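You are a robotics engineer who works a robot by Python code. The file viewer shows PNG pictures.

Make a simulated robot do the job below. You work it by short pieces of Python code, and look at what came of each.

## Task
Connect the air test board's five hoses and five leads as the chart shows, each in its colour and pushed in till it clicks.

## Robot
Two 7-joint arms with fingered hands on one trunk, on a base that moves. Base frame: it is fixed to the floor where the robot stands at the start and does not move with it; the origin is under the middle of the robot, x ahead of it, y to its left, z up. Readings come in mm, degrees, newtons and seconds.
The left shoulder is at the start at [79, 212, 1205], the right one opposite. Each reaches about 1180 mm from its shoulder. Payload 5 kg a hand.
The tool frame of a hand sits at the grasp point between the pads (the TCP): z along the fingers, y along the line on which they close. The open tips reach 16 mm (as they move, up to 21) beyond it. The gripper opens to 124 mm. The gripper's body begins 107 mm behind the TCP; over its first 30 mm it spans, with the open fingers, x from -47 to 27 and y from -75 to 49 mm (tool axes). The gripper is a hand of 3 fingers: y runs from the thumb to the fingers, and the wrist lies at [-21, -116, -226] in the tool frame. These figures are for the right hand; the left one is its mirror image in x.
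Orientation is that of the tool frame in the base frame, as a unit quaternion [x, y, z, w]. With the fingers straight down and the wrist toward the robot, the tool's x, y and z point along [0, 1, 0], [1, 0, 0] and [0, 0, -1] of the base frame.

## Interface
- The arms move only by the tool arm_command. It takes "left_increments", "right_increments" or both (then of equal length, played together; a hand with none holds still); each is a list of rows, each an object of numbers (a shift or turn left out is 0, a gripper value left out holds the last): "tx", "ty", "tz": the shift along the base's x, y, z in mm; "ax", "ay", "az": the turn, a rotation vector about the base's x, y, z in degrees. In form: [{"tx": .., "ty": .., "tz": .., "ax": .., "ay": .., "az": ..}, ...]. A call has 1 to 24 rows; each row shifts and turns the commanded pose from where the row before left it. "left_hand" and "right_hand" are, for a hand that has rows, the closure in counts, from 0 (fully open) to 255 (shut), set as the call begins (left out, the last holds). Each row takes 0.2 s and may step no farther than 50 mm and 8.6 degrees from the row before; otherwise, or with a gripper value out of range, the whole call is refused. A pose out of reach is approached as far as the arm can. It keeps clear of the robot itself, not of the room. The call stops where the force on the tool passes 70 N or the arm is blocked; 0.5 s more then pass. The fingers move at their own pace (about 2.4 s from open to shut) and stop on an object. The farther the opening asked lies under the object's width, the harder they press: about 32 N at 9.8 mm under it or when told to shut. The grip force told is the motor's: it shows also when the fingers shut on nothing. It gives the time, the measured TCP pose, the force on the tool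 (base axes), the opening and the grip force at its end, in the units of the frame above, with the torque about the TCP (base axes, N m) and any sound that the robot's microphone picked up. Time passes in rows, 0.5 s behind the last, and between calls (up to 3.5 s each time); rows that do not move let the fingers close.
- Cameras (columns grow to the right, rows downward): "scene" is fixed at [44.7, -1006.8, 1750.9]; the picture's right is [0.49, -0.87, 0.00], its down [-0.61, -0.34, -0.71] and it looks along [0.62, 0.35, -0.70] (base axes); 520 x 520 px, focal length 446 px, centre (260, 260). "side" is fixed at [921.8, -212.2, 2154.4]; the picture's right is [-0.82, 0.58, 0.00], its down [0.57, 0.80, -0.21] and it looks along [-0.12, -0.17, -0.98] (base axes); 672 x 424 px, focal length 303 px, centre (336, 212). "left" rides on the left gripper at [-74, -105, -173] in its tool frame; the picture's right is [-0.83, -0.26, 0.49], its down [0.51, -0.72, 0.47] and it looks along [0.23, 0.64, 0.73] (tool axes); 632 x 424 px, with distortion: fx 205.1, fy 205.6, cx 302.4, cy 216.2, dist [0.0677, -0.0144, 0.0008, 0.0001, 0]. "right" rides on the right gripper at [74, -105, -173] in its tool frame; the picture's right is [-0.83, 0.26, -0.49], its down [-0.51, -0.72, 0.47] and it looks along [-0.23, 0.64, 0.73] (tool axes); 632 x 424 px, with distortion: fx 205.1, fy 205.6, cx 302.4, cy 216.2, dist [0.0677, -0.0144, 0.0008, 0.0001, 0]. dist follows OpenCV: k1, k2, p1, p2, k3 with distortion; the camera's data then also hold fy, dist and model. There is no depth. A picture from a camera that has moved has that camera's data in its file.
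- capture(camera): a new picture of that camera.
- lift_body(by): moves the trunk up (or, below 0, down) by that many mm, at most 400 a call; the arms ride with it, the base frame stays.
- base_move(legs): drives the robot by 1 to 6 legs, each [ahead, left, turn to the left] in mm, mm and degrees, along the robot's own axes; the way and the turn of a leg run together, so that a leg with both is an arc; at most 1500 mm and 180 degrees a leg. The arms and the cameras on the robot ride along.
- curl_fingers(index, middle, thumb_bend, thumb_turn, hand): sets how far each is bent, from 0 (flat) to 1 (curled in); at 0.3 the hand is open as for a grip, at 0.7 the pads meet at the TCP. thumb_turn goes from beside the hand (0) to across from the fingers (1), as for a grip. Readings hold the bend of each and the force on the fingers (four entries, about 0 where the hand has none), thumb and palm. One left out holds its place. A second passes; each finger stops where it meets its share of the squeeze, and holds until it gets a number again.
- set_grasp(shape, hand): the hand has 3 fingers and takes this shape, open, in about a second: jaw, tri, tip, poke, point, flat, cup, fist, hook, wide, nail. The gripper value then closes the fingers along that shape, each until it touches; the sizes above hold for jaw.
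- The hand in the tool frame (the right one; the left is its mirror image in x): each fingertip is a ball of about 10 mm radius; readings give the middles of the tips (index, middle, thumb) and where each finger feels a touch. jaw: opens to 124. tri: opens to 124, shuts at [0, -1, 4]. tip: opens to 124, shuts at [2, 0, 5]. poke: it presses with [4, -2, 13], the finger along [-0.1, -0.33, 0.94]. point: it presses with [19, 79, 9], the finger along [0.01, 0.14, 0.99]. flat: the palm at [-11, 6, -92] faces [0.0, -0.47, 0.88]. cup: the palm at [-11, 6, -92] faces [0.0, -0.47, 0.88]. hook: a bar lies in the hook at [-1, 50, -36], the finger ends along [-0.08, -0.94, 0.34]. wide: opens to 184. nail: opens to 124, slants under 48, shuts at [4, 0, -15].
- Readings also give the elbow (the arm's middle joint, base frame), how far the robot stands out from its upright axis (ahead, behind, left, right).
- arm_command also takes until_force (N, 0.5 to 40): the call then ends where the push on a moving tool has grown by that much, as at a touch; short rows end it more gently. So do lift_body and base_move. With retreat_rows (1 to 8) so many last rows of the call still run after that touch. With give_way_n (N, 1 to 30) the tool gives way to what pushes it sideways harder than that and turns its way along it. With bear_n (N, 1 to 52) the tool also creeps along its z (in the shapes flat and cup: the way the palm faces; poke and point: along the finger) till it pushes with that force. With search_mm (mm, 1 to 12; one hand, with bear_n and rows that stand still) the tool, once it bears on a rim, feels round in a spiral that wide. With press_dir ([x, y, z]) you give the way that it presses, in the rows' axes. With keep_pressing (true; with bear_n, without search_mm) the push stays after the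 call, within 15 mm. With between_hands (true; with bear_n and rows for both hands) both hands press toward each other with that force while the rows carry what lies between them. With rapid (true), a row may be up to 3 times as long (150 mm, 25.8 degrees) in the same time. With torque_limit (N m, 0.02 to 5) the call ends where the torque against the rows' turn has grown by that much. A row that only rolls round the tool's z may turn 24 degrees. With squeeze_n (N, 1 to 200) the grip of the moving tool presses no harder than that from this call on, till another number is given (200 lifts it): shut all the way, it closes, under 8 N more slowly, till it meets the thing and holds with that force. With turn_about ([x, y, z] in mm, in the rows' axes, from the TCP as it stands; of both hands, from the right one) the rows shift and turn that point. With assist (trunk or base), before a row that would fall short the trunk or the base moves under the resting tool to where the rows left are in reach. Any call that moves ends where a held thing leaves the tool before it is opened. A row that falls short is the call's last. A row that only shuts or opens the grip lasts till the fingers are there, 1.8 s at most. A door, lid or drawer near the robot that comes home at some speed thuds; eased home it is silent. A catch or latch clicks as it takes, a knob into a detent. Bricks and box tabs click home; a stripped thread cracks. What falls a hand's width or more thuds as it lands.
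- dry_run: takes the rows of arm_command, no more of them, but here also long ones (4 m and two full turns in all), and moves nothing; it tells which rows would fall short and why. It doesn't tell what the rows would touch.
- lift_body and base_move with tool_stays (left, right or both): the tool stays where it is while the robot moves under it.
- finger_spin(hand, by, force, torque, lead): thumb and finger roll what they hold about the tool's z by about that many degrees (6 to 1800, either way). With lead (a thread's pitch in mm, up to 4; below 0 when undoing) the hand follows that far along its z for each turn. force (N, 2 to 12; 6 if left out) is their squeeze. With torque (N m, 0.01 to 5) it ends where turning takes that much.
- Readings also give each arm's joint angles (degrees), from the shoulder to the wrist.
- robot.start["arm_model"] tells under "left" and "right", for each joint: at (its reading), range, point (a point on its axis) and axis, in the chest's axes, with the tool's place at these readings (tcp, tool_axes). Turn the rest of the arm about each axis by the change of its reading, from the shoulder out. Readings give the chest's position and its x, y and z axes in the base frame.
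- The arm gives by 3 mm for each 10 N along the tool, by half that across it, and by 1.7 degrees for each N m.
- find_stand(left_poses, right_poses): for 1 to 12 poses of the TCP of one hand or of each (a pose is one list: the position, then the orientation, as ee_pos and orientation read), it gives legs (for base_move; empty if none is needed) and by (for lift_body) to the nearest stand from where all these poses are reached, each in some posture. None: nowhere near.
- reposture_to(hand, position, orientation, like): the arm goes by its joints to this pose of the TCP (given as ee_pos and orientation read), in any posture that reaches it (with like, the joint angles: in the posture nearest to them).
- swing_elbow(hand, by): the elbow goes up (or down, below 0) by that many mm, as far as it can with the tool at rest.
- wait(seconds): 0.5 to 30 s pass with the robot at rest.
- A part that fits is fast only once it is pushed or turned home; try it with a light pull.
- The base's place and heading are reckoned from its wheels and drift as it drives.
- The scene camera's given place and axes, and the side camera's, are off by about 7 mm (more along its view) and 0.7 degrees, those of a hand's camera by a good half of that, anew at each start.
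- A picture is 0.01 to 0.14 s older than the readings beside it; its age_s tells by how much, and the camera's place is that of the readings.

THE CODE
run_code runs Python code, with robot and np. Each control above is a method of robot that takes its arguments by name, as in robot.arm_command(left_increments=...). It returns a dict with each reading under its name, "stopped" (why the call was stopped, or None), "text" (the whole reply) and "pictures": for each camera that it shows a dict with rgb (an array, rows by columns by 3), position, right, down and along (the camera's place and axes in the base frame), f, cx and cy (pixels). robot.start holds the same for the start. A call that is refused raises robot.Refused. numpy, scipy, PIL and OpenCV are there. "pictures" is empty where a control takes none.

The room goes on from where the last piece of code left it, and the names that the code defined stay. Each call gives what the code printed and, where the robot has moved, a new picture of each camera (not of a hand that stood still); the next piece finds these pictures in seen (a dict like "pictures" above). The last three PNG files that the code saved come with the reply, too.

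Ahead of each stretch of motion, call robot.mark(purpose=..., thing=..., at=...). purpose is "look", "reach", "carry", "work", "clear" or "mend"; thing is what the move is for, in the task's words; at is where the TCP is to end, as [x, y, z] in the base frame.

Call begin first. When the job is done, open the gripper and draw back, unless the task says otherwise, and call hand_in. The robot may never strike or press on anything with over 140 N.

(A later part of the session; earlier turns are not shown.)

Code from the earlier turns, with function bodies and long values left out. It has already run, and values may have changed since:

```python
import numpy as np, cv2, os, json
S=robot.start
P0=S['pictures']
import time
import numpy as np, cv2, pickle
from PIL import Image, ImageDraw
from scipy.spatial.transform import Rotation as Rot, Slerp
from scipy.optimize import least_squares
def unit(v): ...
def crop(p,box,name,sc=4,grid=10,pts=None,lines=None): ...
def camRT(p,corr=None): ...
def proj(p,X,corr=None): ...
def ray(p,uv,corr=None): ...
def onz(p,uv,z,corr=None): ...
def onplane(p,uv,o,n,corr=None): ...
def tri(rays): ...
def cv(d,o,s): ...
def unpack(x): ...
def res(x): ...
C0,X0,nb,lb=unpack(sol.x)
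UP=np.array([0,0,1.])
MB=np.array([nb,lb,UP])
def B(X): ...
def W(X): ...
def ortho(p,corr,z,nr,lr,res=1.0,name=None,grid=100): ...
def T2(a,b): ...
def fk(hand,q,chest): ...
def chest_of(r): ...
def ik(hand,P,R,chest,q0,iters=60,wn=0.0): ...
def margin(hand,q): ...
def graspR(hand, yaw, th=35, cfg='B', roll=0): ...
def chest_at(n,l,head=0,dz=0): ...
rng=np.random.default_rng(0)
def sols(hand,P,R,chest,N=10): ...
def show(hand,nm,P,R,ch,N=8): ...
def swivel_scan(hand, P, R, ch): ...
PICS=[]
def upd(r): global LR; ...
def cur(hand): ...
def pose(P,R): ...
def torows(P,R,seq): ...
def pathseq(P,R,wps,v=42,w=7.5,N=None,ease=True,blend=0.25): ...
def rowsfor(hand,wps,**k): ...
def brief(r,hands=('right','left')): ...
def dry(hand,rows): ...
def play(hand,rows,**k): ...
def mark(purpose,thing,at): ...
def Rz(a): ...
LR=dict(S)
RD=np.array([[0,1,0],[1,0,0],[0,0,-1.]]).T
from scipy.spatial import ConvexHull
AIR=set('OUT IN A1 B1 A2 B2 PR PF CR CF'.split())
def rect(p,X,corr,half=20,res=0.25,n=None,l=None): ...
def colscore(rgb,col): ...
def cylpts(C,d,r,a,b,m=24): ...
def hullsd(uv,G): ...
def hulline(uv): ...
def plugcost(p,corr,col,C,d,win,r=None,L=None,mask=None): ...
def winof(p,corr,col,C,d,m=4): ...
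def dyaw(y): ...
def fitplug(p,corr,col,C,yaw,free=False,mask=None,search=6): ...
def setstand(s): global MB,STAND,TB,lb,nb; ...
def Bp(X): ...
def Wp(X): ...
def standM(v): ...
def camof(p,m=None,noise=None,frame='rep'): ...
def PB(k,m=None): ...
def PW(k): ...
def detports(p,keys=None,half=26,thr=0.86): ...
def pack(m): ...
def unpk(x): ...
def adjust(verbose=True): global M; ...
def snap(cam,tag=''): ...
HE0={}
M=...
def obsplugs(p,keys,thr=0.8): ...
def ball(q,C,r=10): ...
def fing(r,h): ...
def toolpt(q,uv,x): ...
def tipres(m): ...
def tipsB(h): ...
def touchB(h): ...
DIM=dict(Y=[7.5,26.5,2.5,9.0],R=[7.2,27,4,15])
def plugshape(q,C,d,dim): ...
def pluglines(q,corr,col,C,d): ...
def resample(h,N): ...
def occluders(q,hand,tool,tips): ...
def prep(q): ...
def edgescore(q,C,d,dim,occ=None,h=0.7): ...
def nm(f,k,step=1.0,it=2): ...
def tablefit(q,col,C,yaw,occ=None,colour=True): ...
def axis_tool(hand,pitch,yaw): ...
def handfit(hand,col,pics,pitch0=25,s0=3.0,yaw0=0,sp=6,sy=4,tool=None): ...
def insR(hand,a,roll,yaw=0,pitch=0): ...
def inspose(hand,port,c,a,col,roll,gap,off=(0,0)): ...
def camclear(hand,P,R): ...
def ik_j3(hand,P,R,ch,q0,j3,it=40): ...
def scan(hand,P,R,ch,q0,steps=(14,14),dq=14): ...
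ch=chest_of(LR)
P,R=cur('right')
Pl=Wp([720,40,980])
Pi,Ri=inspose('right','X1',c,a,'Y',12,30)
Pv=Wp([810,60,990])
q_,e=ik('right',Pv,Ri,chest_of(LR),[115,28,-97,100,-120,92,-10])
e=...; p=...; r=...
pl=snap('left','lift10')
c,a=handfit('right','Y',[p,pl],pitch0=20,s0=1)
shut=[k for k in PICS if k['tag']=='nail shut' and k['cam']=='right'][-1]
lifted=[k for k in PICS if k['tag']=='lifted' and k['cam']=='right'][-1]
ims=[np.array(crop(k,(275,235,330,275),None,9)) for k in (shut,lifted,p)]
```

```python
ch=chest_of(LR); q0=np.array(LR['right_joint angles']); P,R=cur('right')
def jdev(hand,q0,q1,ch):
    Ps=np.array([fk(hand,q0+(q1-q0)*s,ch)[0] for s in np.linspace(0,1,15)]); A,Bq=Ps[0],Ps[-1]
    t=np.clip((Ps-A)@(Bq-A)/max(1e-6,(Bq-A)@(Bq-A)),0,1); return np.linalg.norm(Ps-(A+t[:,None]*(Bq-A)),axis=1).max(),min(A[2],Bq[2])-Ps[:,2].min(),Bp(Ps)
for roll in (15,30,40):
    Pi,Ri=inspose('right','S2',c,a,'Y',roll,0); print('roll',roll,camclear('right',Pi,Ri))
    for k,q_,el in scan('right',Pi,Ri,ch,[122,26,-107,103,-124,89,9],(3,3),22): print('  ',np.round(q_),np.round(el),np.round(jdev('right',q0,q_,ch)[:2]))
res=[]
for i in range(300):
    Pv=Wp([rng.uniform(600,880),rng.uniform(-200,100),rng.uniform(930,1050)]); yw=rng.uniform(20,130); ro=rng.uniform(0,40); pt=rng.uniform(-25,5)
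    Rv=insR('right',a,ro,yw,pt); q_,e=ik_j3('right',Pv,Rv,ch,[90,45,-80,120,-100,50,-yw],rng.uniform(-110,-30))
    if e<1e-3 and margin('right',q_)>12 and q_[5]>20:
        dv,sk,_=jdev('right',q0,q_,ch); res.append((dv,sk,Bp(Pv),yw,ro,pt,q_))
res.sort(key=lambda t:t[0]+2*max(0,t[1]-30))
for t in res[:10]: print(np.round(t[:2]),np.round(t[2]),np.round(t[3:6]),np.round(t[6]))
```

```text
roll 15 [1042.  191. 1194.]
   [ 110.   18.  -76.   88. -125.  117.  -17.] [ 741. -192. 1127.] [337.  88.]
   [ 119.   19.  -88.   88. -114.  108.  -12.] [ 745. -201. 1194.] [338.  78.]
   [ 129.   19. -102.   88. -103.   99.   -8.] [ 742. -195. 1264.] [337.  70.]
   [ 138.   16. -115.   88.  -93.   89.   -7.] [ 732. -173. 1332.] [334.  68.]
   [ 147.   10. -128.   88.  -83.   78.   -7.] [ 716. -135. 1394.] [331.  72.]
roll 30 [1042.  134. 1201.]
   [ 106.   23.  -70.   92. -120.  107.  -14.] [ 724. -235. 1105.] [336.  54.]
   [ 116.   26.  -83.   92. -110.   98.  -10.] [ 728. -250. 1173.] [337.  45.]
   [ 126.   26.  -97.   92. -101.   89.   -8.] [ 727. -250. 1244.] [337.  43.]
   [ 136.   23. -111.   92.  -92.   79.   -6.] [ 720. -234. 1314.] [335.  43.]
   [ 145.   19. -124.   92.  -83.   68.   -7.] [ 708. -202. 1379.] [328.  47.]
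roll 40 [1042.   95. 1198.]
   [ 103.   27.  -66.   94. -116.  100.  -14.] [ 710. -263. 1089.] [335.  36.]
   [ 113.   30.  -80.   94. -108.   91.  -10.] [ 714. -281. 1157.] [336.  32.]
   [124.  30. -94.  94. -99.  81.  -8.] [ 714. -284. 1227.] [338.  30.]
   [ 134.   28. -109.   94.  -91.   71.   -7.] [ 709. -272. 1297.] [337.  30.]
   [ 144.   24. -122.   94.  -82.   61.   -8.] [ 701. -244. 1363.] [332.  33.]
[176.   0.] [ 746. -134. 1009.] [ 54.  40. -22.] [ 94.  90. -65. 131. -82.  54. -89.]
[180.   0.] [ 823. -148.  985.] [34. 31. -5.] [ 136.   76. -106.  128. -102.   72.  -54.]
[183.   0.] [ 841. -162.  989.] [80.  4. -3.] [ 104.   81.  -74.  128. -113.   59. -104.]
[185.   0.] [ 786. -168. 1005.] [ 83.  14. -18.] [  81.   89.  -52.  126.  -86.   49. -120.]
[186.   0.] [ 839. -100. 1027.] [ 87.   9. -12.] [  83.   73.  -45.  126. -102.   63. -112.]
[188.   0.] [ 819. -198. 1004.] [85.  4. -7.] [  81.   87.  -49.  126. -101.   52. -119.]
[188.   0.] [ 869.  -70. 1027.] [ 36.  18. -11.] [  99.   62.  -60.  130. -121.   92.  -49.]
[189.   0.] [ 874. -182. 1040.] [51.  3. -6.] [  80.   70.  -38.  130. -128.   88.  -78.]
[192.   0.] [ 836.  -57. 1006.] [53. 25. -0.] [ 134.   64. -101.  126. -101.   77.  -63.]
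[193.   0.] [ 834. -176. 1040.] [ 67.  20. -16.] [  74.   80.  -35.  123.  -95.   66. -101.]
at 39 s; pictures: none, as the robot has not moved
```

```python
Pv=Wp([850,-90,1020]); Rv=insR('right',a,15,60,-12)
q_,e=ik_j3('right',Pv,Rv,ch,[90,65,-60,126,-105,65,-80],-65); dv,sk,Ps=jdev('right',q0,q_,ch); print(q_,e,dv,sk); print(np.round(Ps[::2]))
r=play('right',[dict(tz=0)]*2,right_hand=255,squeeze_n=12); fing(r,'right')
p=snap('right','sq12'); crop(p,(270,230,340,290),'c.png',7)
try:
    r=upd(robot.reposture_to(hand='right',position=list(map(float,Pv)),orientation=pose(Pv,Rv)[3:],like=list(map(float,q_)))); brief(r,('right',)); fing(r,'right')
    p=snap('right','reposture'); crop(p,(270,230,340,290),'a.png',7)
except robot.Refused as e: print('refused',e)
```

```text
[ 100.81   71.99  -65.    130.03 -114.08   72.16  -74.98] 5.186046268318983e-07 172.51623006106138 0.0
[[ 721.   40.  978.]
 [ 812.  -55. 1044.]
 [ 840. -105. 1127.]
 [ 812. -108. 1178.]
 [ 761.  -83. 1167.]
 [ 732.  -59. 1103.]
 [ 760.  -61. 1031.]
 [ 850.  -90. 1020.]]
stopped: None | t 39.5
  right B [721.12  43.58 979.8 ] F [ 0.26 -0.12  0.  ] open 4.2 grip 5.6 q [-8.4, 132.9, 21.9, 133.6, 135.7, -8.2, 0.7] el [ 518. -415. 1444.]
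   ['left_mean force: [-0.24, -0.17, 0.32]', 'right_mean force: [0.68, 0.07, -0.05]', 'right_touch: [[1.2, 3.3, -6.1], -, [1.5, -9.8, -8.6]]', "right joints allow a turn about the tool's z of: [10.0, -210.0]"]
  tips [[5.5, 11.1, -12.9], [-13.1, -3.9, -68.9], [3.4, -16.7, -15.9]] ff [6.4, 0.0, 0.1, 0.0, 6.1, 0.1] bend [0.74, 0.99, 0.5, 1.0] mom [0.03 0.   0.  ]
refused it found no way there; nothing moved
at 40 s; pictures: scene, side, c.png
```

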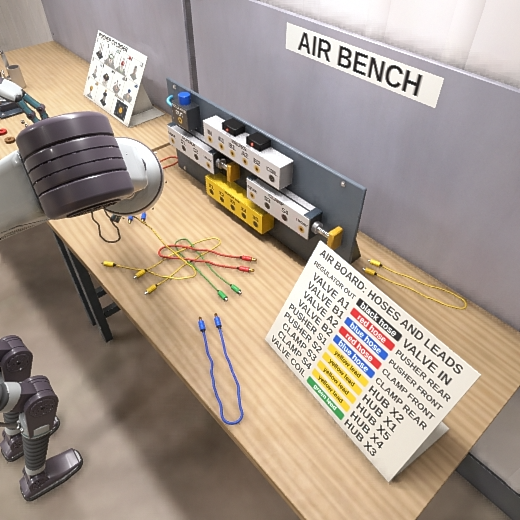

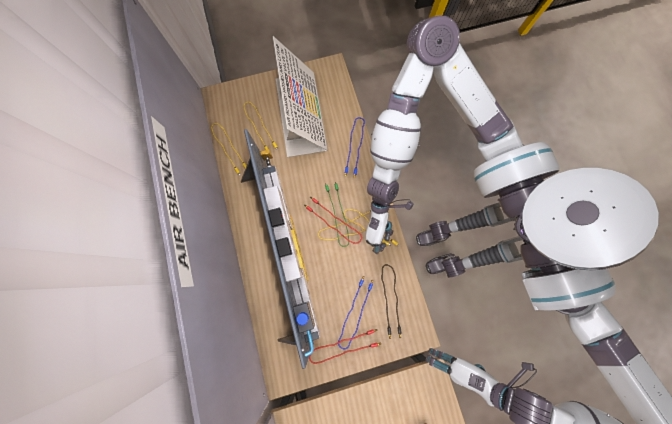

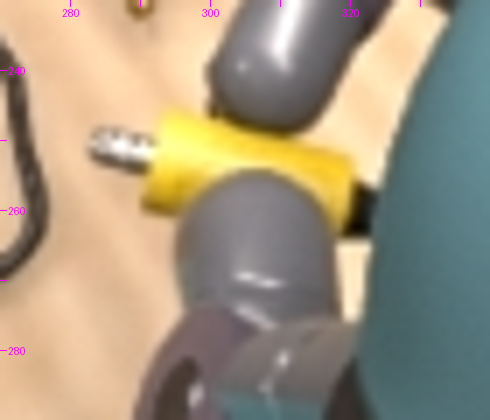

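```python
def dryq(hand,wps,N=24,start=None,**k):
    P,R=cur(hand); rows=torows(P,R,pathseq(P,R,wps,N=N,ease=False,**k))
    return robot.dry_run(**{hand+'_increments':rows})['text'].split('\n')[0]
Pi,Ri=inspose('right','S2',c,a,'Y',30,30)
t0=time.time()
for w1 in ([700,-150,1000],[620,-250,1000],[750,-300,1050],[800,-100,1080]):
    for yaws in ((110,60),(170,260)):
        wps=[(Wp(w1),insR('right',a,25,yaws[0],-15)),(Wp([880,0,1000]),insR('right',a,30,yaws[1],-10)),(Pi,Ri)]
        print(w1,yaws,dryq('right',wps)[:230])
print(time.time()-t0)
```

```text
[700, -150, 1000] (110, 60) right hand would fall short: row 23, 24 (row 23: joint 2 at its end (1 is at the shoulder); short by 14.0 mm and 4.0 degrees; another posture of the arm reaches the last pose; with assist the robot looks for a place from which the
[700, -150, 1000] (170, 260) right hand would fall short: row 13, 14, 15, 16, 17, 18, 19, 20, 21, 22, 23, 24 (row 13: joint 2, 6 at its end (1 is at the shoulder); short by 24.0 mm and 9.0 degrees; another posture of the arm reaches the last pose; with assist
[620, -250, 1000] (110, 60) right hand would fall short: row 23, 24 (row 23: joint 2 at its end (1 is at the shoulder); short by 10.0 mm and 3.0 degrees; another posture of the arm reaches the last pose; with assist the robot looks for a place from which the
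[620, -250, 1000] (170, 260) right hand would fall short: row 14, 15, 16, 17, 18, 19, 20, 21, 22, 23, 24 (row 14: joint 2, 6 at its end (1 is at the shoulder); short by 38.0 mm and 9.0 degrees; another posture of the arm reaches the last pose; with assist the
[750, -300, 1050] (110, 60) right hand would fall short: row 23, 24 (row 23: joint 2 at its end (1 is at the shoulder); short by 10.0 mm and 3.0 degrees; another posture of the arm reaches the last pose; with assist the robot looks for a place from which the
[750, -300, 1050] (170, 260) right hand would fall short: row 14, 15, 16, 17, 18, 19, 20, 21, 22, 23, 24 (row 14: joint 2, 6 at its end (1 is at the shoulder); short by 29.0 mm and 7.0 degrees; another posture of the arm reaches the last pose; with assist the
[800, -100, 1080] (110, 60) right hand would fall short: row 23, 24 (row 23: joint 2 at its end (1 is at the shoulder); short by 14.0 mm and 4.0 degrees; another posture of the arm reaches the last pose; with assist the robot looks for a place from which the
[800, -100, 1080] (170, 260) right hand would fall short: row 11, 12, 13, 14, 15, 16, 17, 18, 19, 20, 21, 22, 23, 24 (row 11: joint 2, 6 at its end (1 is at the shoulder); short by 3.0 mm and 1.0 degrees; another posture of the arm reaches the last pose; with
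7.9351420402526855
at 40 s; pictures: scene, side
```

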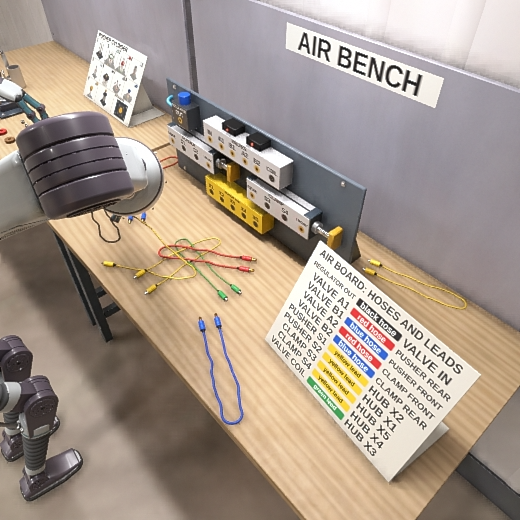

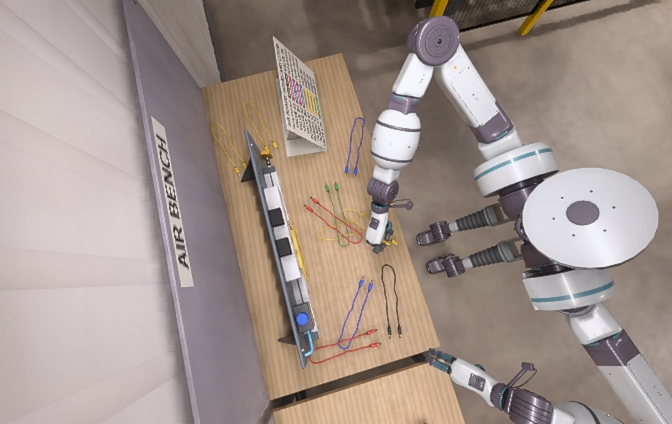

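```python
def chest_at(n,l,head=0,dz=0):
    a_=np.degrees(np.arctan2(nb[1],nb[0]))+head; cp,cR=chest_of(S)
    return Wp([n,l,0])+Rz(a_)@(cp-np.array([2.1,-0.7,0]))+UP*dz, Rz(a_)@cR
for st in ((200,350,0),(200,350,-20),(230,450,-20),(280,400,-10)):
    ch=chest_at(*st); print('== stand',st)
    for port,roll,pt in (('S1',25,25),('X2',20,32)):
        aa=axis_tool('right',pt,0); Pi,Ri=inspose('right',port,c,aa,'Y',roll,0); print(port)
        for k,q_,el in scan('right',Pi,Ri,ch,[122,40,-100,100,60,-80,160],(3,2),30): print('  ',np.round(q_),np.round(el))
```

```text
== stand (200, 350, 0)
S1
   [ 110.   39.  -77.  101.   59. -100.  160.] [ 665. -136. 1144.]
   [125.  40. -97. 101.  69. -88. 165.] [ 666. -140. 1234.]
   [ 139.   36. -117.  101.   78.  -76.  169.] [ 664. -118. 1325.]
   [ 152.   28. -136.  101.   88.  -62.  171.] [ 657.  -66. 1413.]
X2
   [103.  56. -82. 103.  47. -84. 155.] [ 561. -238. 1123.]
   [ 119.   56. -104.  103.   53.  -76.  162.] [ 576. -236. 1194.]
   [ 135.   51. -126.  103.   59.  -67.  168.] [ 594. -216. 1269.]
   [ 147.   42. -146.  103.   65.  -55.  176.] [ 616. -169. 1349.]
== stand (200, 350, -20)
S1
   [110.  12. -78.  87.  55. -98. 152.] [ 619.  -98. 1133.]
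   [123.  13. -95.  87.  69. -86. 158.] [ 620. -105. 1231.]
   [ 136.   10. -113.   87.   83.  -72.  162.] [ 617.  -78. 1328.]
   [ 148.    3. -130.   87.   97.  -57.  162.] [ 609.  -18. 1411.]
X2
   [104.  28. -82.  90.  44. -84. 148.] [ 531. -203. 1091.]
   [ 118.   28. -102.   90.   55.  -74.  156.] [ 547. -205. 1183.]
   [ 131.   23. -122.   90.   65.  -62.  164.] [ 566. -177. 1275.]
   [ 142.   14. -140.   90.   75.  -48.  170.] [ 587. -116. 1356.]
== stand (230, 450, -20)
S1
   [110.  24. -78.  94.  57. -96. 148.] [ 596.  -77. 1137.]
   [124.  24. -96.  94.  69. -83. 155.] [ 597.  -82. 1235.]
   [ 138.   21. -115.   94.   81.  -70.  158.] [ 598.  -55. 1332.]
   [ 150.   13. -132.   94.   93.  -55.  159.] [ 598.    4. 1419.]
X2
   [104.  38. -81.  92.  46. -79. 142.] [ 501. -156. 1099.]
   [ 118.   37. -102.   92.   55.  -70.  150.] [ 517. -159. 1186.]
   [ 132.   33. -123.   92.   63.  -59.  158.] [ 539. -136. 1273.]
   [ 143.   24. -142.   92.   72.  -45.  165.] [ 568.  -81. 1354.]
== stand (280, 400, -10)
S1
   [ 109.   36.  -77.  109.   59. -101.  160.] [ 672. -140. 1138.]
   [125.  37. -97. 109.  68. -89. 166.] [ 673. -144. 1236.]
   [ 140.   33. -116.  109.   77.  -75.  170.] [ 672. -119. 1335.]
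   [ 153.   25. -134.  109.   86.  -60.  173.] [ 668.  -62. 1430.]
X2
   [102.  53. -83. 108.  45. -84. 154.] [ 554. -230. 1116.]
   [ 119.   53. -104.  108.   51.  -75.  161.] [ 570. -230. 1193.]
   [ 135.   48. -125.  108.   56.  -66.  168.] [ 592. -210. 1274.]
   [ 148.   39. -145.  108.   61.  -54.  177.] [ 621. -161. 1360.]
at 40 s; pictures: none, as the robot has not moved
```

```python
def newstand():
    s=max(M['stand'])+1; M['stand'][s]=M['stand'][STAND].copy(); setstand(s)
def regstand(pics):
    # quick fit of the present stand's drift only
    for half in (34,22):
        for p_ in pics: p_['obs']={**p_.get('obs',{}),**detports(p_,half=half)}
        def f(x):
            m=dict(M); m['stand']={**M['stand'],STAND:x}
            return np.concatenate([((proj(camof(p_,m,None,'B'),np.array([PB(k) for k in p_['obs']]))-np.array(list(p_['obs'].values())))/0.3).ravel() for p_ in pics if p_['obs']])
        o=least_squares(f,M['stand'][STAND],loss='soft_l1'); M['stand'][STAND]=o.x; setstand(STAND)
    print('stand',o.x,'rms px',0.3*np.sqrt(np.mean(o.fun**2)),[len(p_['obs']) for p_ in pics])
mark('carry','yellow lead to PUSHER S2',PW('S2')-15*nb)
r=upd(robot.base_move(legs=[[0,290,0]],tool_stays='right')); brief(r); fing(r,'right'); print(r['robot x, y, heading'])
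newstand(); p=snap('right','st2'); pl=snap('left','st2'); regstand([p,pl])
crop(p,(270,230,340,290),'c.png',7)
Pi,Ri=inspose('right','S2',c,a,'Y',28,30)
print(dryq('right',[(Wp([850,70,1000]),insR('right',a,20,60,-10)),(Pi-35*nb,Ri),(Pi,Ri),(Pi+40*nb,Ri)]))
```

```text
stopped: None | t 46.3
  right B [721.4  47.6 978.5] F [ 0.24 -1.29 -0.2 ] open 3.6 grip 5.5 q [39.9, 101.3, -22.0, 116.5, 137.3, -49.0, -27.2] el [ 299. -253. 1285.]
  left B [ 646.31  772.67 1088.8 ] F [ 0.12 -1.23 -0.3 ] open 123.7 grip 0.0 q [88.0, 105.0, -43.0, 141.2, 103.6, -56.8, 6.1] el [ 201. 1108. 1277.]
   ['right_touch: [[0.8, 4.2, -6.0], -, [2.3, -9.4, -9.0]]']
  tips [[5.5, 11.1, -12.9], [-13.1, -3.9, -68.9], [3.4, -16.7, -15.9]] ff [6.2, 0.0, 0.0, 0.0, 6.1, 0.0] bend [0.74, 1.0, 0.5, 1.0] mom [ 0.02 -0.05  0.04]
[333.3, 340.8, -19.0]
stand [-19.42  -2.27  -8.39] rms px 0.6332146218841831 [7, 10]
every row is in reach
at 46 s; pictures: scene, right, left, side, c.png
```

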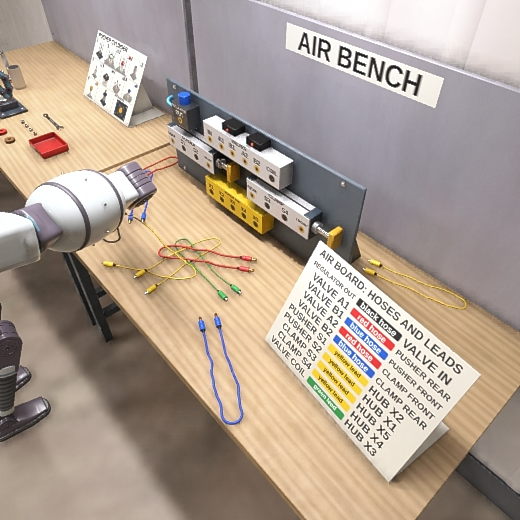

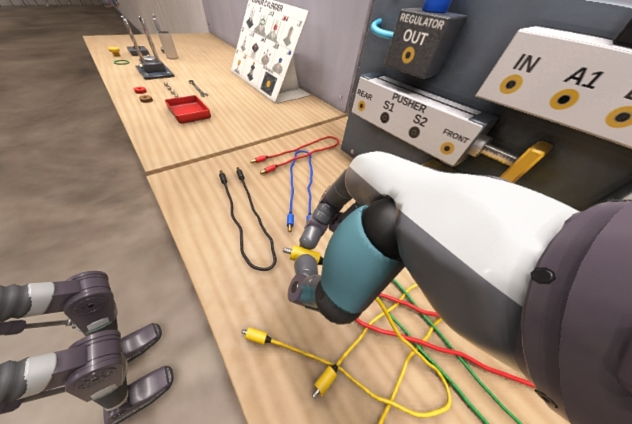

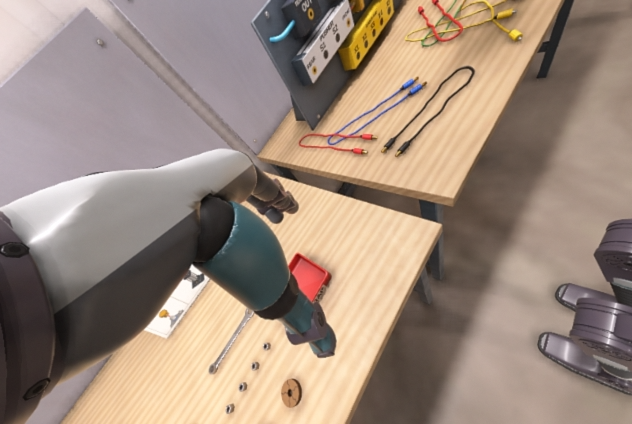

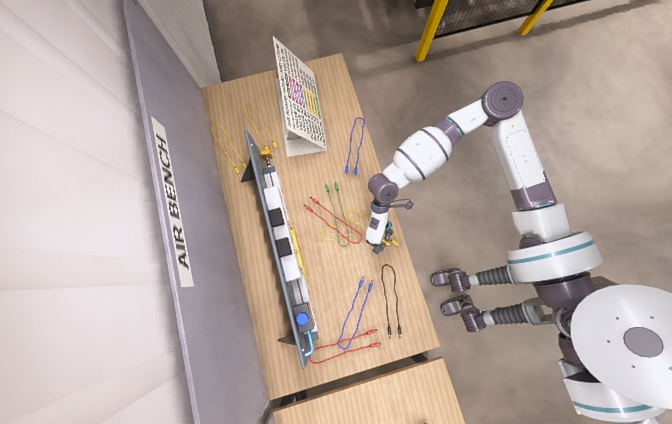

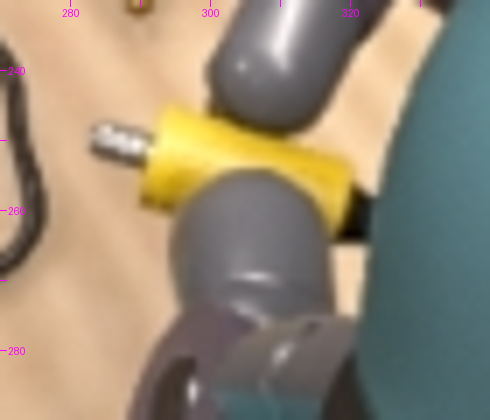

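```python
c,a=handfit('right','Y',[p],pitch0=17,s0=1,yaw0=-3,sy=1.5)
Pi,Ri=inspose('right','S2',c,a,'Y',28,30)
rows=rowsfor('right',[(Wp([850,70,1000]),insR('right',a,20,60,-10)),(Pi-35*nb,Ri),(Pi,Ri)],v=32,w=7.5)
t=dry('right',rows)
if 'every row' in t:
    r=play('right',rows); fing(r,'right')
    p=snap('right','preS2'); p['obs']=detports(p); print(list(p['obs']))
    c,a=handfit('right','Y',[p],pitch0=17,s0=1,yaw0=-3,sy=1.5)
    crop(p,(200,170,360,330),'a.png',6,pts=[proj(camof(p),PW('S2'))])
```

```text
in hand: centre [ 2.26 -3.42 -5.64] pitch 20.0 yaw -2.8 s 0.9 dy,de [-0.88  1.55] camoff [] score 267
dry right 20 : every row is in reach
right fingertips at the last pose, as now bent (base frame): [[984.0, -212.0, 982.0], [947.0, -206.0, 1031.0], [989.0, -188.0, 997.0]]
stopped: None | t 50.8
  right B [998.78 142.69 975.1 ] F [ 0.19 -0.25  0.2 ] open 3.7 grip 5.5 q [-17.3, 143.1, 28.7, 102.4, 99.6, -53.7, 153.4] el [ 591.  -51. 1443.]
   ['right_touch: [[0.5, 3.3, -7.0], -, [1.6, -10.3, -8.3]]', "right joints allow a turn about the tool's z of: [70.0, -360.0]"]
  tips [[5.5, 11.1, -12.9], [-13.2, -3.7, -70.9], [3.4, -16.7, -15.9]] ff [9.1, 0.1, 0.0, 0.1, 9.6, 0.1] bend [0.74, 1.0, 0.5, 1.0] mom [-0.01  0.04  0.01]
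['IN', 'PR', 'S1', 'S2', 'PF']
in hand: centre [ 2.45 -3.21 -6.29] pitch 19.0 yaw -0.9 s 0.8 dy,de [-0.7   0.89] camoff [] score 280
at 51 s; pictures: scene, right, side, fit.png, a.png
```

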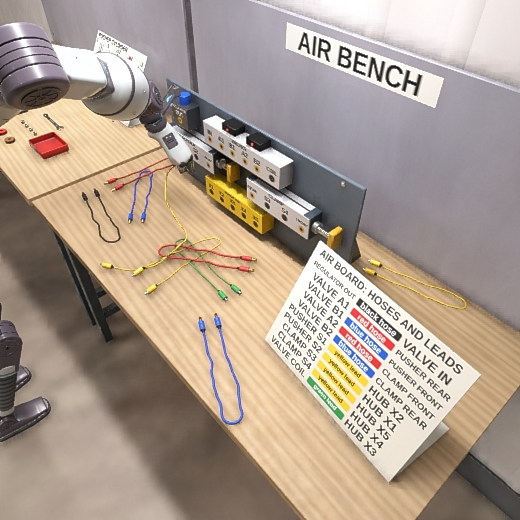

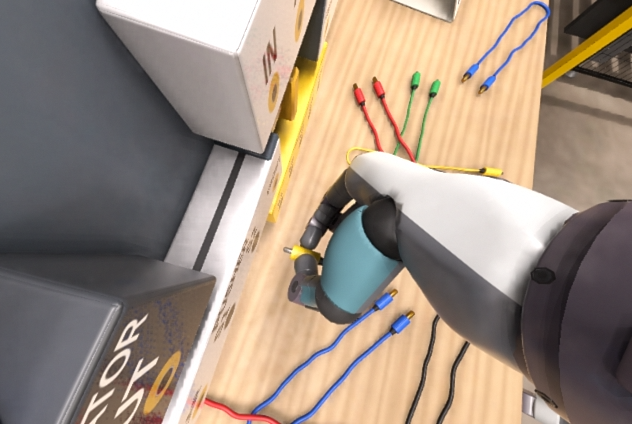

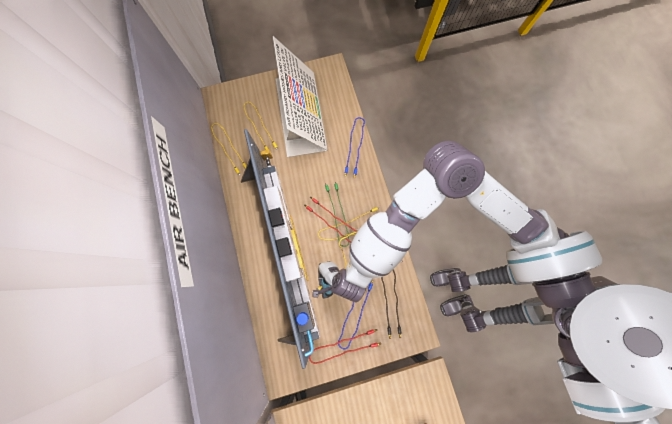

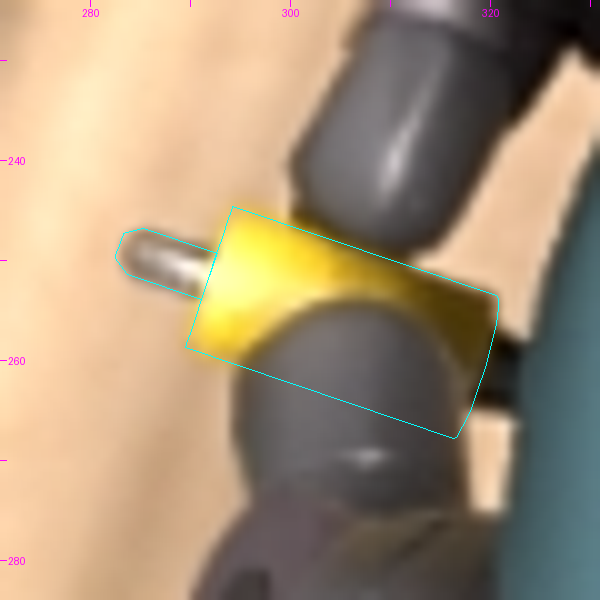

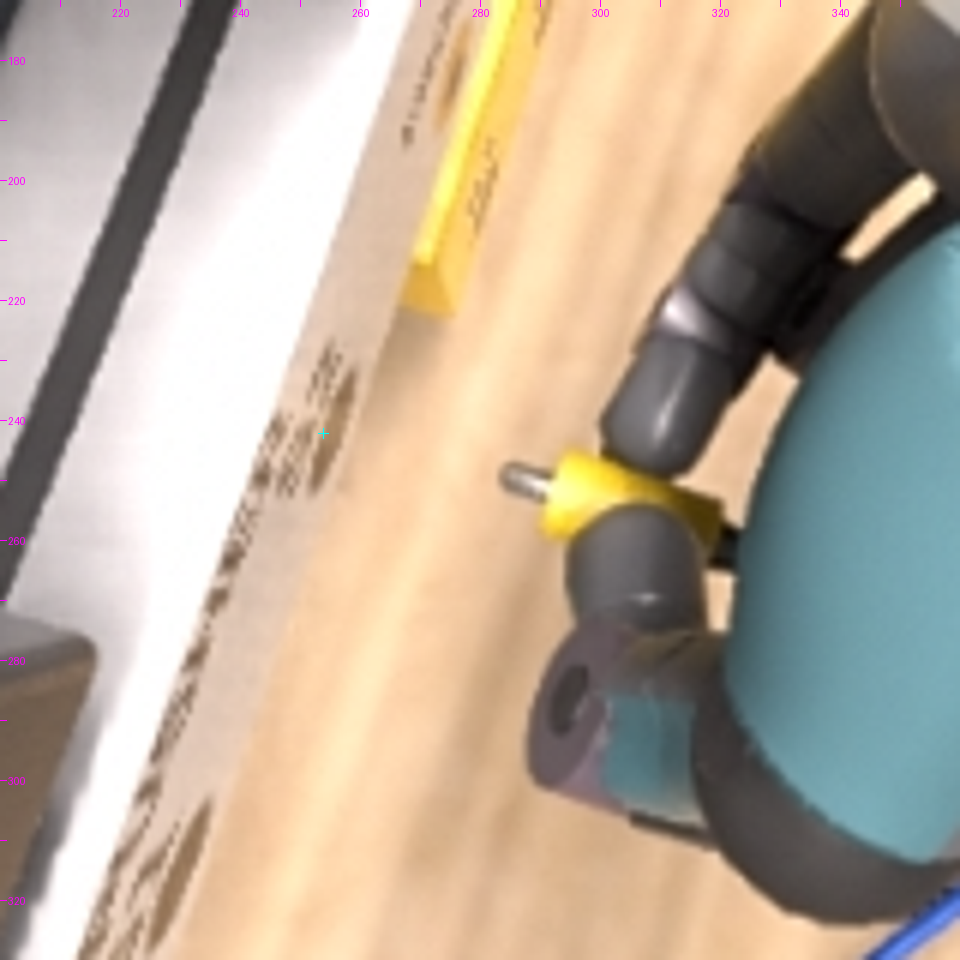

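```python
def freepx(hand,uv):
    u,v=uv[...,0],uv[...,1]
    if hand=='right': u=604.8-u
    edge=np.minimum(np.minimum(u-8,(624 if hand=='left' else 597)-u),np.minimum(v-8,416-v))
    return np.minimum(edge,np.maximum(u-345,135-v))
HP=np.array([[0,85,5],[0,-80,5],[0,0,10],[0,50,-100],[0,-60,-90],[0,-60,-150],[-77,-113,-182.]])
def obspose(hand,keys,ch,nr,lr,zr,ok,N=1500,q0=None,seed=1):
    g=np.random.default_rng(seed); T=np.array([PW(k)-8*nb for k in keys]); best=[]; sx=1 if hand=='left' else -1
    for i in range(N):
        R=Rot.from_euler('zyx',[g.uniform(-50,50),g.uniform(-50,50),0],degrees=True).as_matrix()
        R=MB.T@Rz(sx*g.uniform(-130,0))@Rot.from_rotvec(np.radians([g.uniform(-45,45),g.uniform(-50,30),0])).as_matrix()@RD
        cam=Wp([g.uniform(*nr),g.uniform(*lr),g.uniform(*zr)]); P=cam-R@HE0[hand][0]
        q=camof(dict(P0[hand],cam=hand,tool=(P,R),stand=STAND))
        if ((T-cam)@q['along']).min()<50: continue
        fp=freepx(hand,proj(q,T)).min()
        if fp<12: continue
        if not ok(Bp(P+(HP*[sx,1,1])@R.T)): continue
        qq,e=ik(hand,P,R,ch,q0 if q0 is not None else LR[hand+'_joint angles'],40)
        if e<1: best.append((margin(hand,qq),fp,P,R,qq))
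        if len(best)>60: break
    best.sort(key=lambda t:-t[0]); return best
ch=chest_of(LR)
ok=lambda X: ((X[:,0]<1000)|(X[:,1]>400)).all() and X[:,2].min()>900 and X[:,1].min()>385 and X[:,0].max()<1240
best=obspose('left',['S1','S2','X1','X2','PF','IN','OUT','A1','B1'],ch,(960,995),(470,540),(1080,1160),ok,N=6000)
for b in best[:6]: print(round(b[0]),round(b[1]),np.round(Bp(b[2])),'cam',np.round(Bp(b[2]+b[3]@HE0['left'][0])),'z',B(b[3][:,2]),'y',B(b[3][:,1]),np.round(b[4]))
```

```text
56 15 [1109.  478. 1002.] cam [ 964.  538. 1149.] z [ 0.11 -0.47 -0.88] y [ 0.88 -0.36  0.31] [ 89.  33. -46.  86.  68. -53.  18.]
55 14 [1158.  479. 1061.] cam [ 971.  539. 1148.] z [ 0.41 -0.38 -0.83] y [ 0.67 -0.49  0.56] [ 92.  32. -46.  85.  64. -42.   0.]
54 45 [1102.  425. 1005.] cam [ 966.  520. 1143.] z [ 0.07 -0.74 -0.67] y [ 0.95 -0.16  0.28] [ 85.  31. -45.  87.  69. -43.  35.]
54 71 [1114.  443. 1009.] cam [ 967.  535. 1137.] z [ 0.11 -0.63 -0.77] y [ 0.85 -0.34  0.4 ] [ 87.  31. -45.  84.  76. -44.  14.]
54 34 [1112.  432. 1014.] cam [ 975.  525. 1152.] z [ 0.08 -0.73 -0.67] y [ 0.95 -0.15  0.28] [ 86.  31. -45.  86.  70. -43.  35.]
54 67 [1062.  446.  981.] cam [ 962.  523. 1155.] z [-0.14 -0.53 -0.84] y [ 0.91 -0.4   0.1 ] [ 89.  31. -47.  85.  76. -61.  23.]
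at 51 s; pictures: none, as the robot has not moved
```

```python
qs=camof(PICS[1]) if PICS[1]['cam']=='scene' else camof(PICS[0])
for nm_,uv,z in (('chart2 bot right',(130,126),820),('chart2 bot left',(84,95),820),('chart2 top right',(146.5,56.5),1083),('chart2 top left',(98,30),1083),('base back',(166,112),820)):
    print(nm_,np.round(Bp(onz(qs,np.array(uv,float),z))))
b=best[3]; PL,RL=b[2],b[3]
rows=rowsfor('left',[(Wp([900,520,1060]),Slerp([0,1],Rot.from_matrix([cur('left')[1],RL]))(0.7).as_matrix()),(PL,RL)],v=45)
print(np.round(Bp(fk('left',b[4],ch)[2][[3,5]]))); t=dry('left',rows)
```

```text
chart2 bot right [1124.  744.  820.]
chart2 bot left [1113. 1152.  820.]
chart2 top right [1249.  729. 1083.]
chart2 top left [1250. 1141. 1083.]
base back [1311.  751.  820.]
[[ 641.  860.  992.]
 [1001.  639. 1125.]]
dry left 15 : every row is in reach
left fingertips at the last pose, as now bent (base frame): [[1244.0, 5.0, 1039.0], [1263.0, 16.0, 1026.0], [1152.0, 96.0, 978.0]]
at 51 s; pictures: scene, side
```

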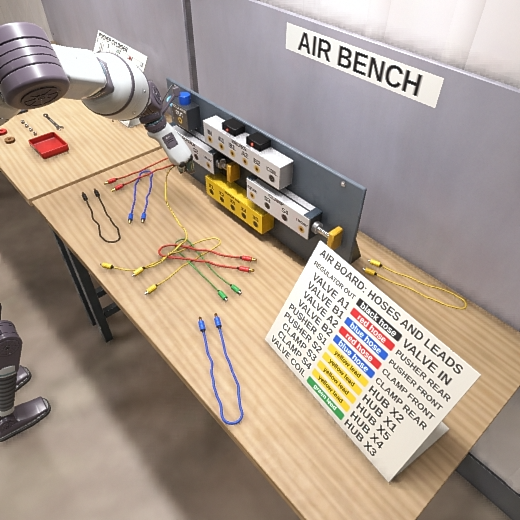

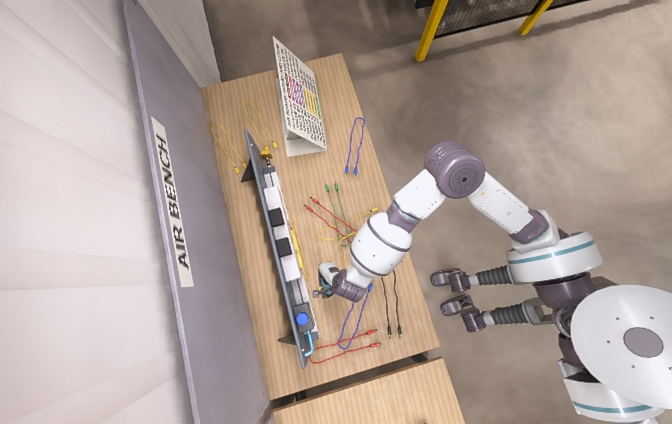

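```python
mark('look','side view of the pusher and hub sockets',PL)
r=play('left',rows); fing(r,'right')
pl=snap('left','side view'); p=snap('right','preS2b')
pl['obs']=detports(pl); print(list(pl['obs']))
ql=camof(pl); u=proj(ql,PW('S2')-20*nb)
crop(pl,(u[0]-70,u[1]-50,u[0]+70,u[1]+70),'a.png',7,pts=[proj(ql,PW(k)) for k in ('S2','S1','PF','X1','X2','PR')])
c,a=handfit('right','Y',[p,pl],pitch0=16,s0=1,yaw0=-2)
```

```text
stopped: None | t 54.5
  left B [1113.9   450.47 1008.4 ] F [-0.42  0.28  0.2 ] open 123.7 grip 0.0 q [88.9, 32.5, -48.8, 84.3, 78.1, -41.6, 14.4] el [ 644.  879. 1003.]
   ['right_touch: [[1.1, 3.5, -6.4], -, [0.9, -9.8, -7.8]]', "left joints allow a turn about the tool's z of: [110.0, -180.0]"]
  tips [[5.5, 11.1, -12.9], [-13.0, -3.2, -69.8], [3.4, -16.7, -15.9]] ff [6.9, 0.0, 0.1, 0.0, 7.3, 0.1] bend [0.74, 1.0, 0.5, 1.0] mom [ 0.02  0.01 -0.02]
['PR']
in hand: centre [ 1.84 -3.4  -6.04] pitch 20.6 yaw -3.5 s 0.4 dy,de [-0.88  1.31] camoff [1.69 0.43] score 588
at 54 s; pictures: scene, left, side, a.png, fit.png
```

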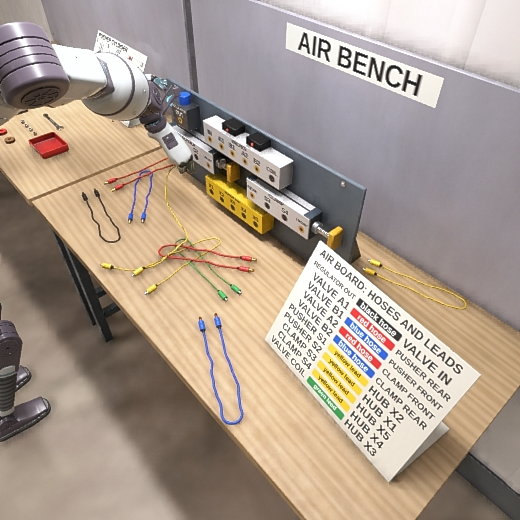

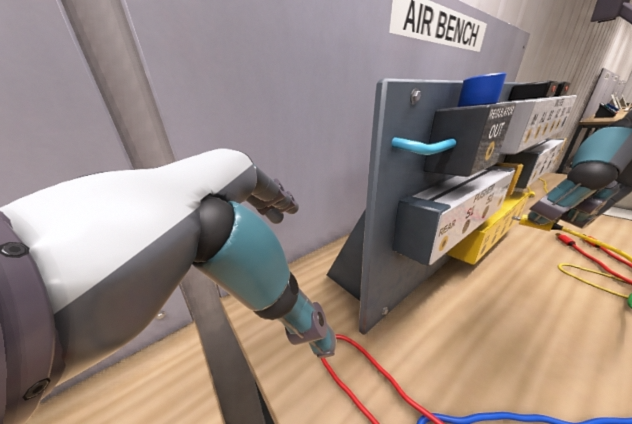

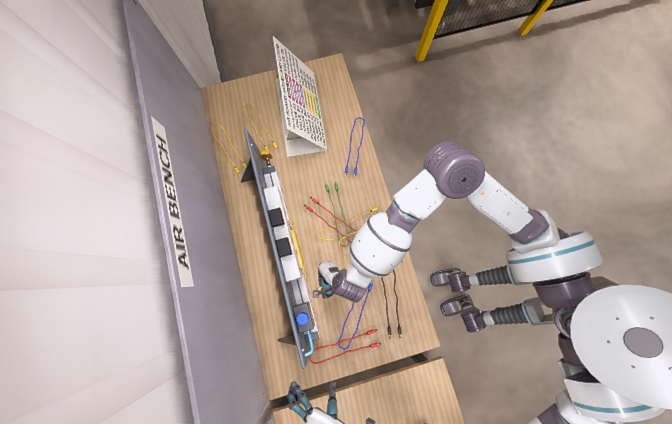

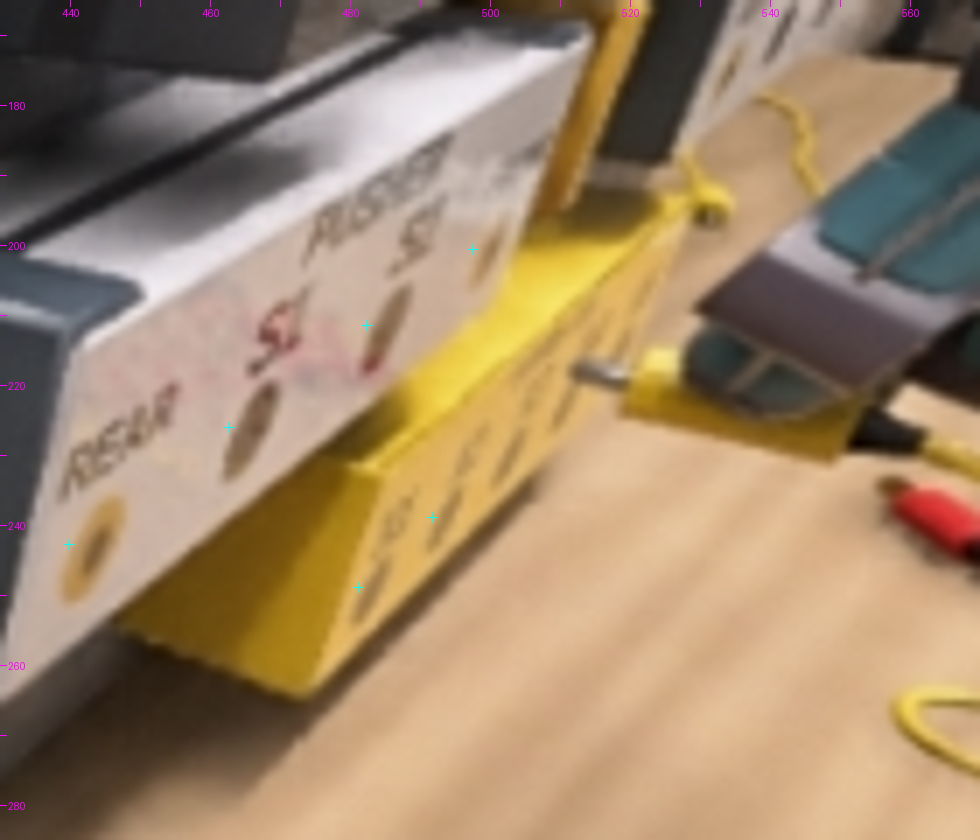

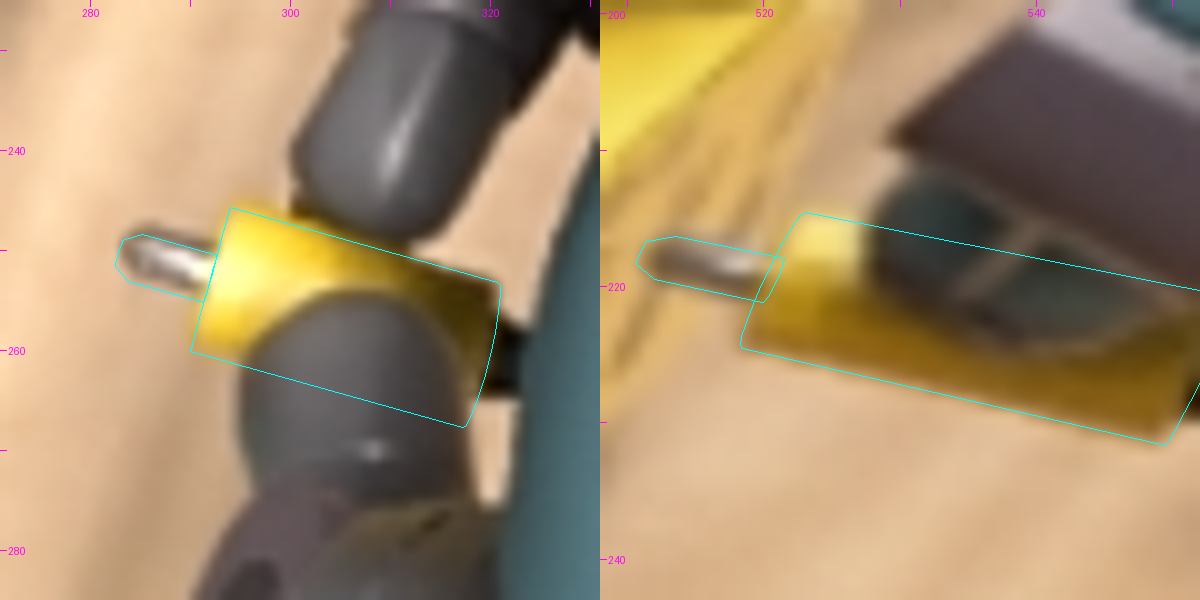

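```python
lib7=r'''
def detport2(q,k,rad=5,guess=None):
    X=PW(k); t=np.arange(32)*2*np.pi/32; ring=proj(q,X+10.5*(np.cos(t)[:,None]*lb+np.sin(t)[:,None]*UP)); u0=proj(q,X); H,Wd=q['rgb'].shape[:2]
    if ring.min()<2 or ring[:,0].max()>Wd-2 or ring[:,1].max()>H-2: return None,0
    if guess is not None: ring=ring+(guess-u0); u0=np.array(guess,float)
    x0,y0=np.maximum(0,(ring.min(0)-rad-4).astype(int)); x1,y1=np.minimum([Wd,H],(ring.max(0)+rad+5).astype(int))
    im=q['rgb'][y0:y1,x0:x1].astype(float); g=(im[...,0]-im[...,2]) if k=='OUT' else -(im[...,2]+0.6*im[...,1]) if k in AIR else -(im[...,0]+im[...,1])
    G=np.stack(np.meshgrid(np.arange(x0,x1)+.5,np.arange(y0,y1)+.5),-1); eq=ConvexHull(ring).equations
    def f(s):
        sd=((G-s)@eq[:,:2].T+eq[:,2]).max(-1); w=np.clip((2.6-sd)/1.0,0,1); al=1/(1+np.exp(np.clip(sd/0.5,-30,30)))
        ma=(w*al).sum()/w.sum(); mg=(w*g).sum()/w.sum()
        return -(w*(al-ma)*(g-mg)).sum()/np.sqrt((w*(al-ma)**2).sum()*((w*(g-mg)**2).sum()+30*w.sum()))
    s0=min((f(np.array([a,b])),a,b) for a in np.arange(-rad,rad+.1,1) for b in np.arange(-rad,rad+.1,1))[1:]
    x,v=nm(lambda x:f(np.array(s0)+x)*100,2,0.5,1); return u0+np.array(s0)+x,v/100
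def detports2(p,keys,rad=5,thr=0.72):
    q=camof(p); out={}
    for k in keys:
        u,v=detport2(q,k,rad)
        if v>thr: out[k]=u
        if u is not None: print('  ',p['cam'],k,'off',u-proj(q,PW(k)),round(v,2))
    return out
def localcam(p,port,uv=None):
    q=camof(p,noise=None); uv=p['obs'].get(port) if uv is None else uv
    if uv is None: print('no port in',p['cam']); return prep(q)
    t,d=ray(q,uv); X=PW(port); q['position']=q['position']+(X-(t+d*((X-t)@d))); return prep(q)
def boardfit(hand,col,port,qs,c,a,name='fit.png',sp=(2.0,5)):
    P,R=cur(hand); C0_=P+R@c; d0=R@a; e1=unit(np.cross(UP,d0)); e2=np.cross(d0,e1)
    oc=[occluders(q,hand,(P,R),LR[hand+'_fingertips']) for q in qs]
    geo=lambda x:(C0_+x[0]*d0+x[1]*e1+x[2]*e2,unit(d0+0.05*(x[3]*e1+x[4]*e2)))
    def f(x):
        C,d=geo(x); return -sum(edgescore(q,C,d,DIM[col],o) for q,o in zip(qs,oc))+3*((x[:3]**2).sum()/sp[0]**2+(x[3:]**2).sum()*(2.86/sp[1])**2)
    best=max((( lambda r_,x0:(r_[1],tuple(r_[0]+x0)))(nm(lambda x:f(x+x0),5,1.0,2),x0) for x0 in (np.zeros(5),np.array([0,0,1.5,0,0]),np.array([0,0,-1.5,0,0]),np.array([1.5,1,0,0,0]),np.array([-1.5,-1,0,0,0]))))
    C,d=geo(np.array(best[1])); tip=C+d*(DIM[col][1]/2+DIM[col][3]); e=B(tip-PW(port)); dB=B(d); ims=[]
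    t=np.arange(25)*2*np.pi/24
    for q in qs:
        u=proj(q,(C+PW(port))/2); hw=int(max(np.abs(proj(q,np.array([C-d*20,PW(port)+8*nb]))-u).max(),14)+3)
        L=pluglines(q,None,col,C,d)+[proj(q,PW(port)+10.5*(np.cos(t)[:,None]*lb+np.sin(t)[:,None]*UP))]
        ims.append(crop(q,(int(u[0])-hw,int(u[1])-hw,int(u[0])+hw,int(u[1])+hw),None,300/hw,lines=L,pts=[proj(q,PW(port))]).resize((600,600)))
    Image.fromarray(np.hstack([np.array(i) for i in ims])).save(name)
    c2,a2=R.T@(C-P),R.T@d; sx=1 if hand=='right' else -1
    print('tip - port (n,l,z)',e,'aim left %.1f up %.1f'%tuple(np.degrees(np.arcsin(dB[1:]))),'| in hand',c2,'pitch %.1f yaw %.1f'%(np.degrees(np.arctan2(a2[2],sx*a2[0])),np.degrees(np.arcsin(a2[1]))),'score',round(best[0]))
    return c2,a2,e
'''
exec(lib7); open('lib7.py','w').write(lib7)
pl['obs']=detports2(pl,['OUT','PR','S1','S2','PF','X1','X2','IN','A1'])
p['obs']=detports2(p,['OUT','S1','S2','PF','IN'])
PICS[-3]['obs']={}
adjust()
c,a,e=boardfit('right','Y','S2',[localcam(p,'S2'),localcam(pl,'S2')],c,a)
```

```text
left OUT off [3.78 0.19] 0.88
   left PR off [3.33 0.94] 0.96
   left S1 off [3.2  0.46] 0.94
   left S2 off [2.4  1.16] 0.95
   left PF off [1.6 1.6] 0.7
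   left X1 off [1.97 0.12] 0.86
   left X2 off [1.77 0.05] 0.85
   left IN off [3.17 0.04] 0.93
   left A1 off [2.73 0.16] 0.93
   right OUT off [ 4.18 -2.64] 0.69
   right S1 off [ 2.21 -1.38] 0.86
   right S2 off [ 1.87 -0.5 ] 0.81
   right PF off [ 1.95 -0.03] 0.86
   right IN off [ 3.21 -0.83] 0.94
rms 0.64 he {'left': array([ 0.35, -0.48,  3.62,  0.02, -0.14, -0.1 ]), 'right': array([-0.72, -1.89, -1.13, -0.05,  0.1 , -0.24])} stand {0: array([-19.38,   1.88,   1.16]), 1: array([-19.41,  -1.96,  -3.29]), 2: array([-19.43,  -1.71,  -8.  ])} z [1081.36  981.17  881.13] [827.78]
   left lifted 17 noise [ 0.07 -0.07 -0.13  0.    0.01  0.01] bad []
   right lifted 7 noise [-0.31  0.07 -0.36  0.05  0.06 -0.  ] bad []
   right st2 7 noise [-0.12  0.16  0.7   0.03 -0.1   0.04] bad []
   left st2 10 noise [-0.27 -0.13  0.06 -0.01  0.02 -0.04] bad []
   left side view 8 noise [2.18 0.11 0.17 0.   0.05 0.04] bad [('S2', np.float64(3.4))]
   right preS2b 4 noise [ 1.06  0.18  0.03  0.01 -0.03  0.03] bad []
tip - port (n,l,z) [-28.51   1.37   1.99] aim left 0.9 up -0.2 | in hand [ 3.07 -4.51 -6.63] pitch 20.6 yaw -3.4 score 612
at 54 s; pictures: fit.png
```

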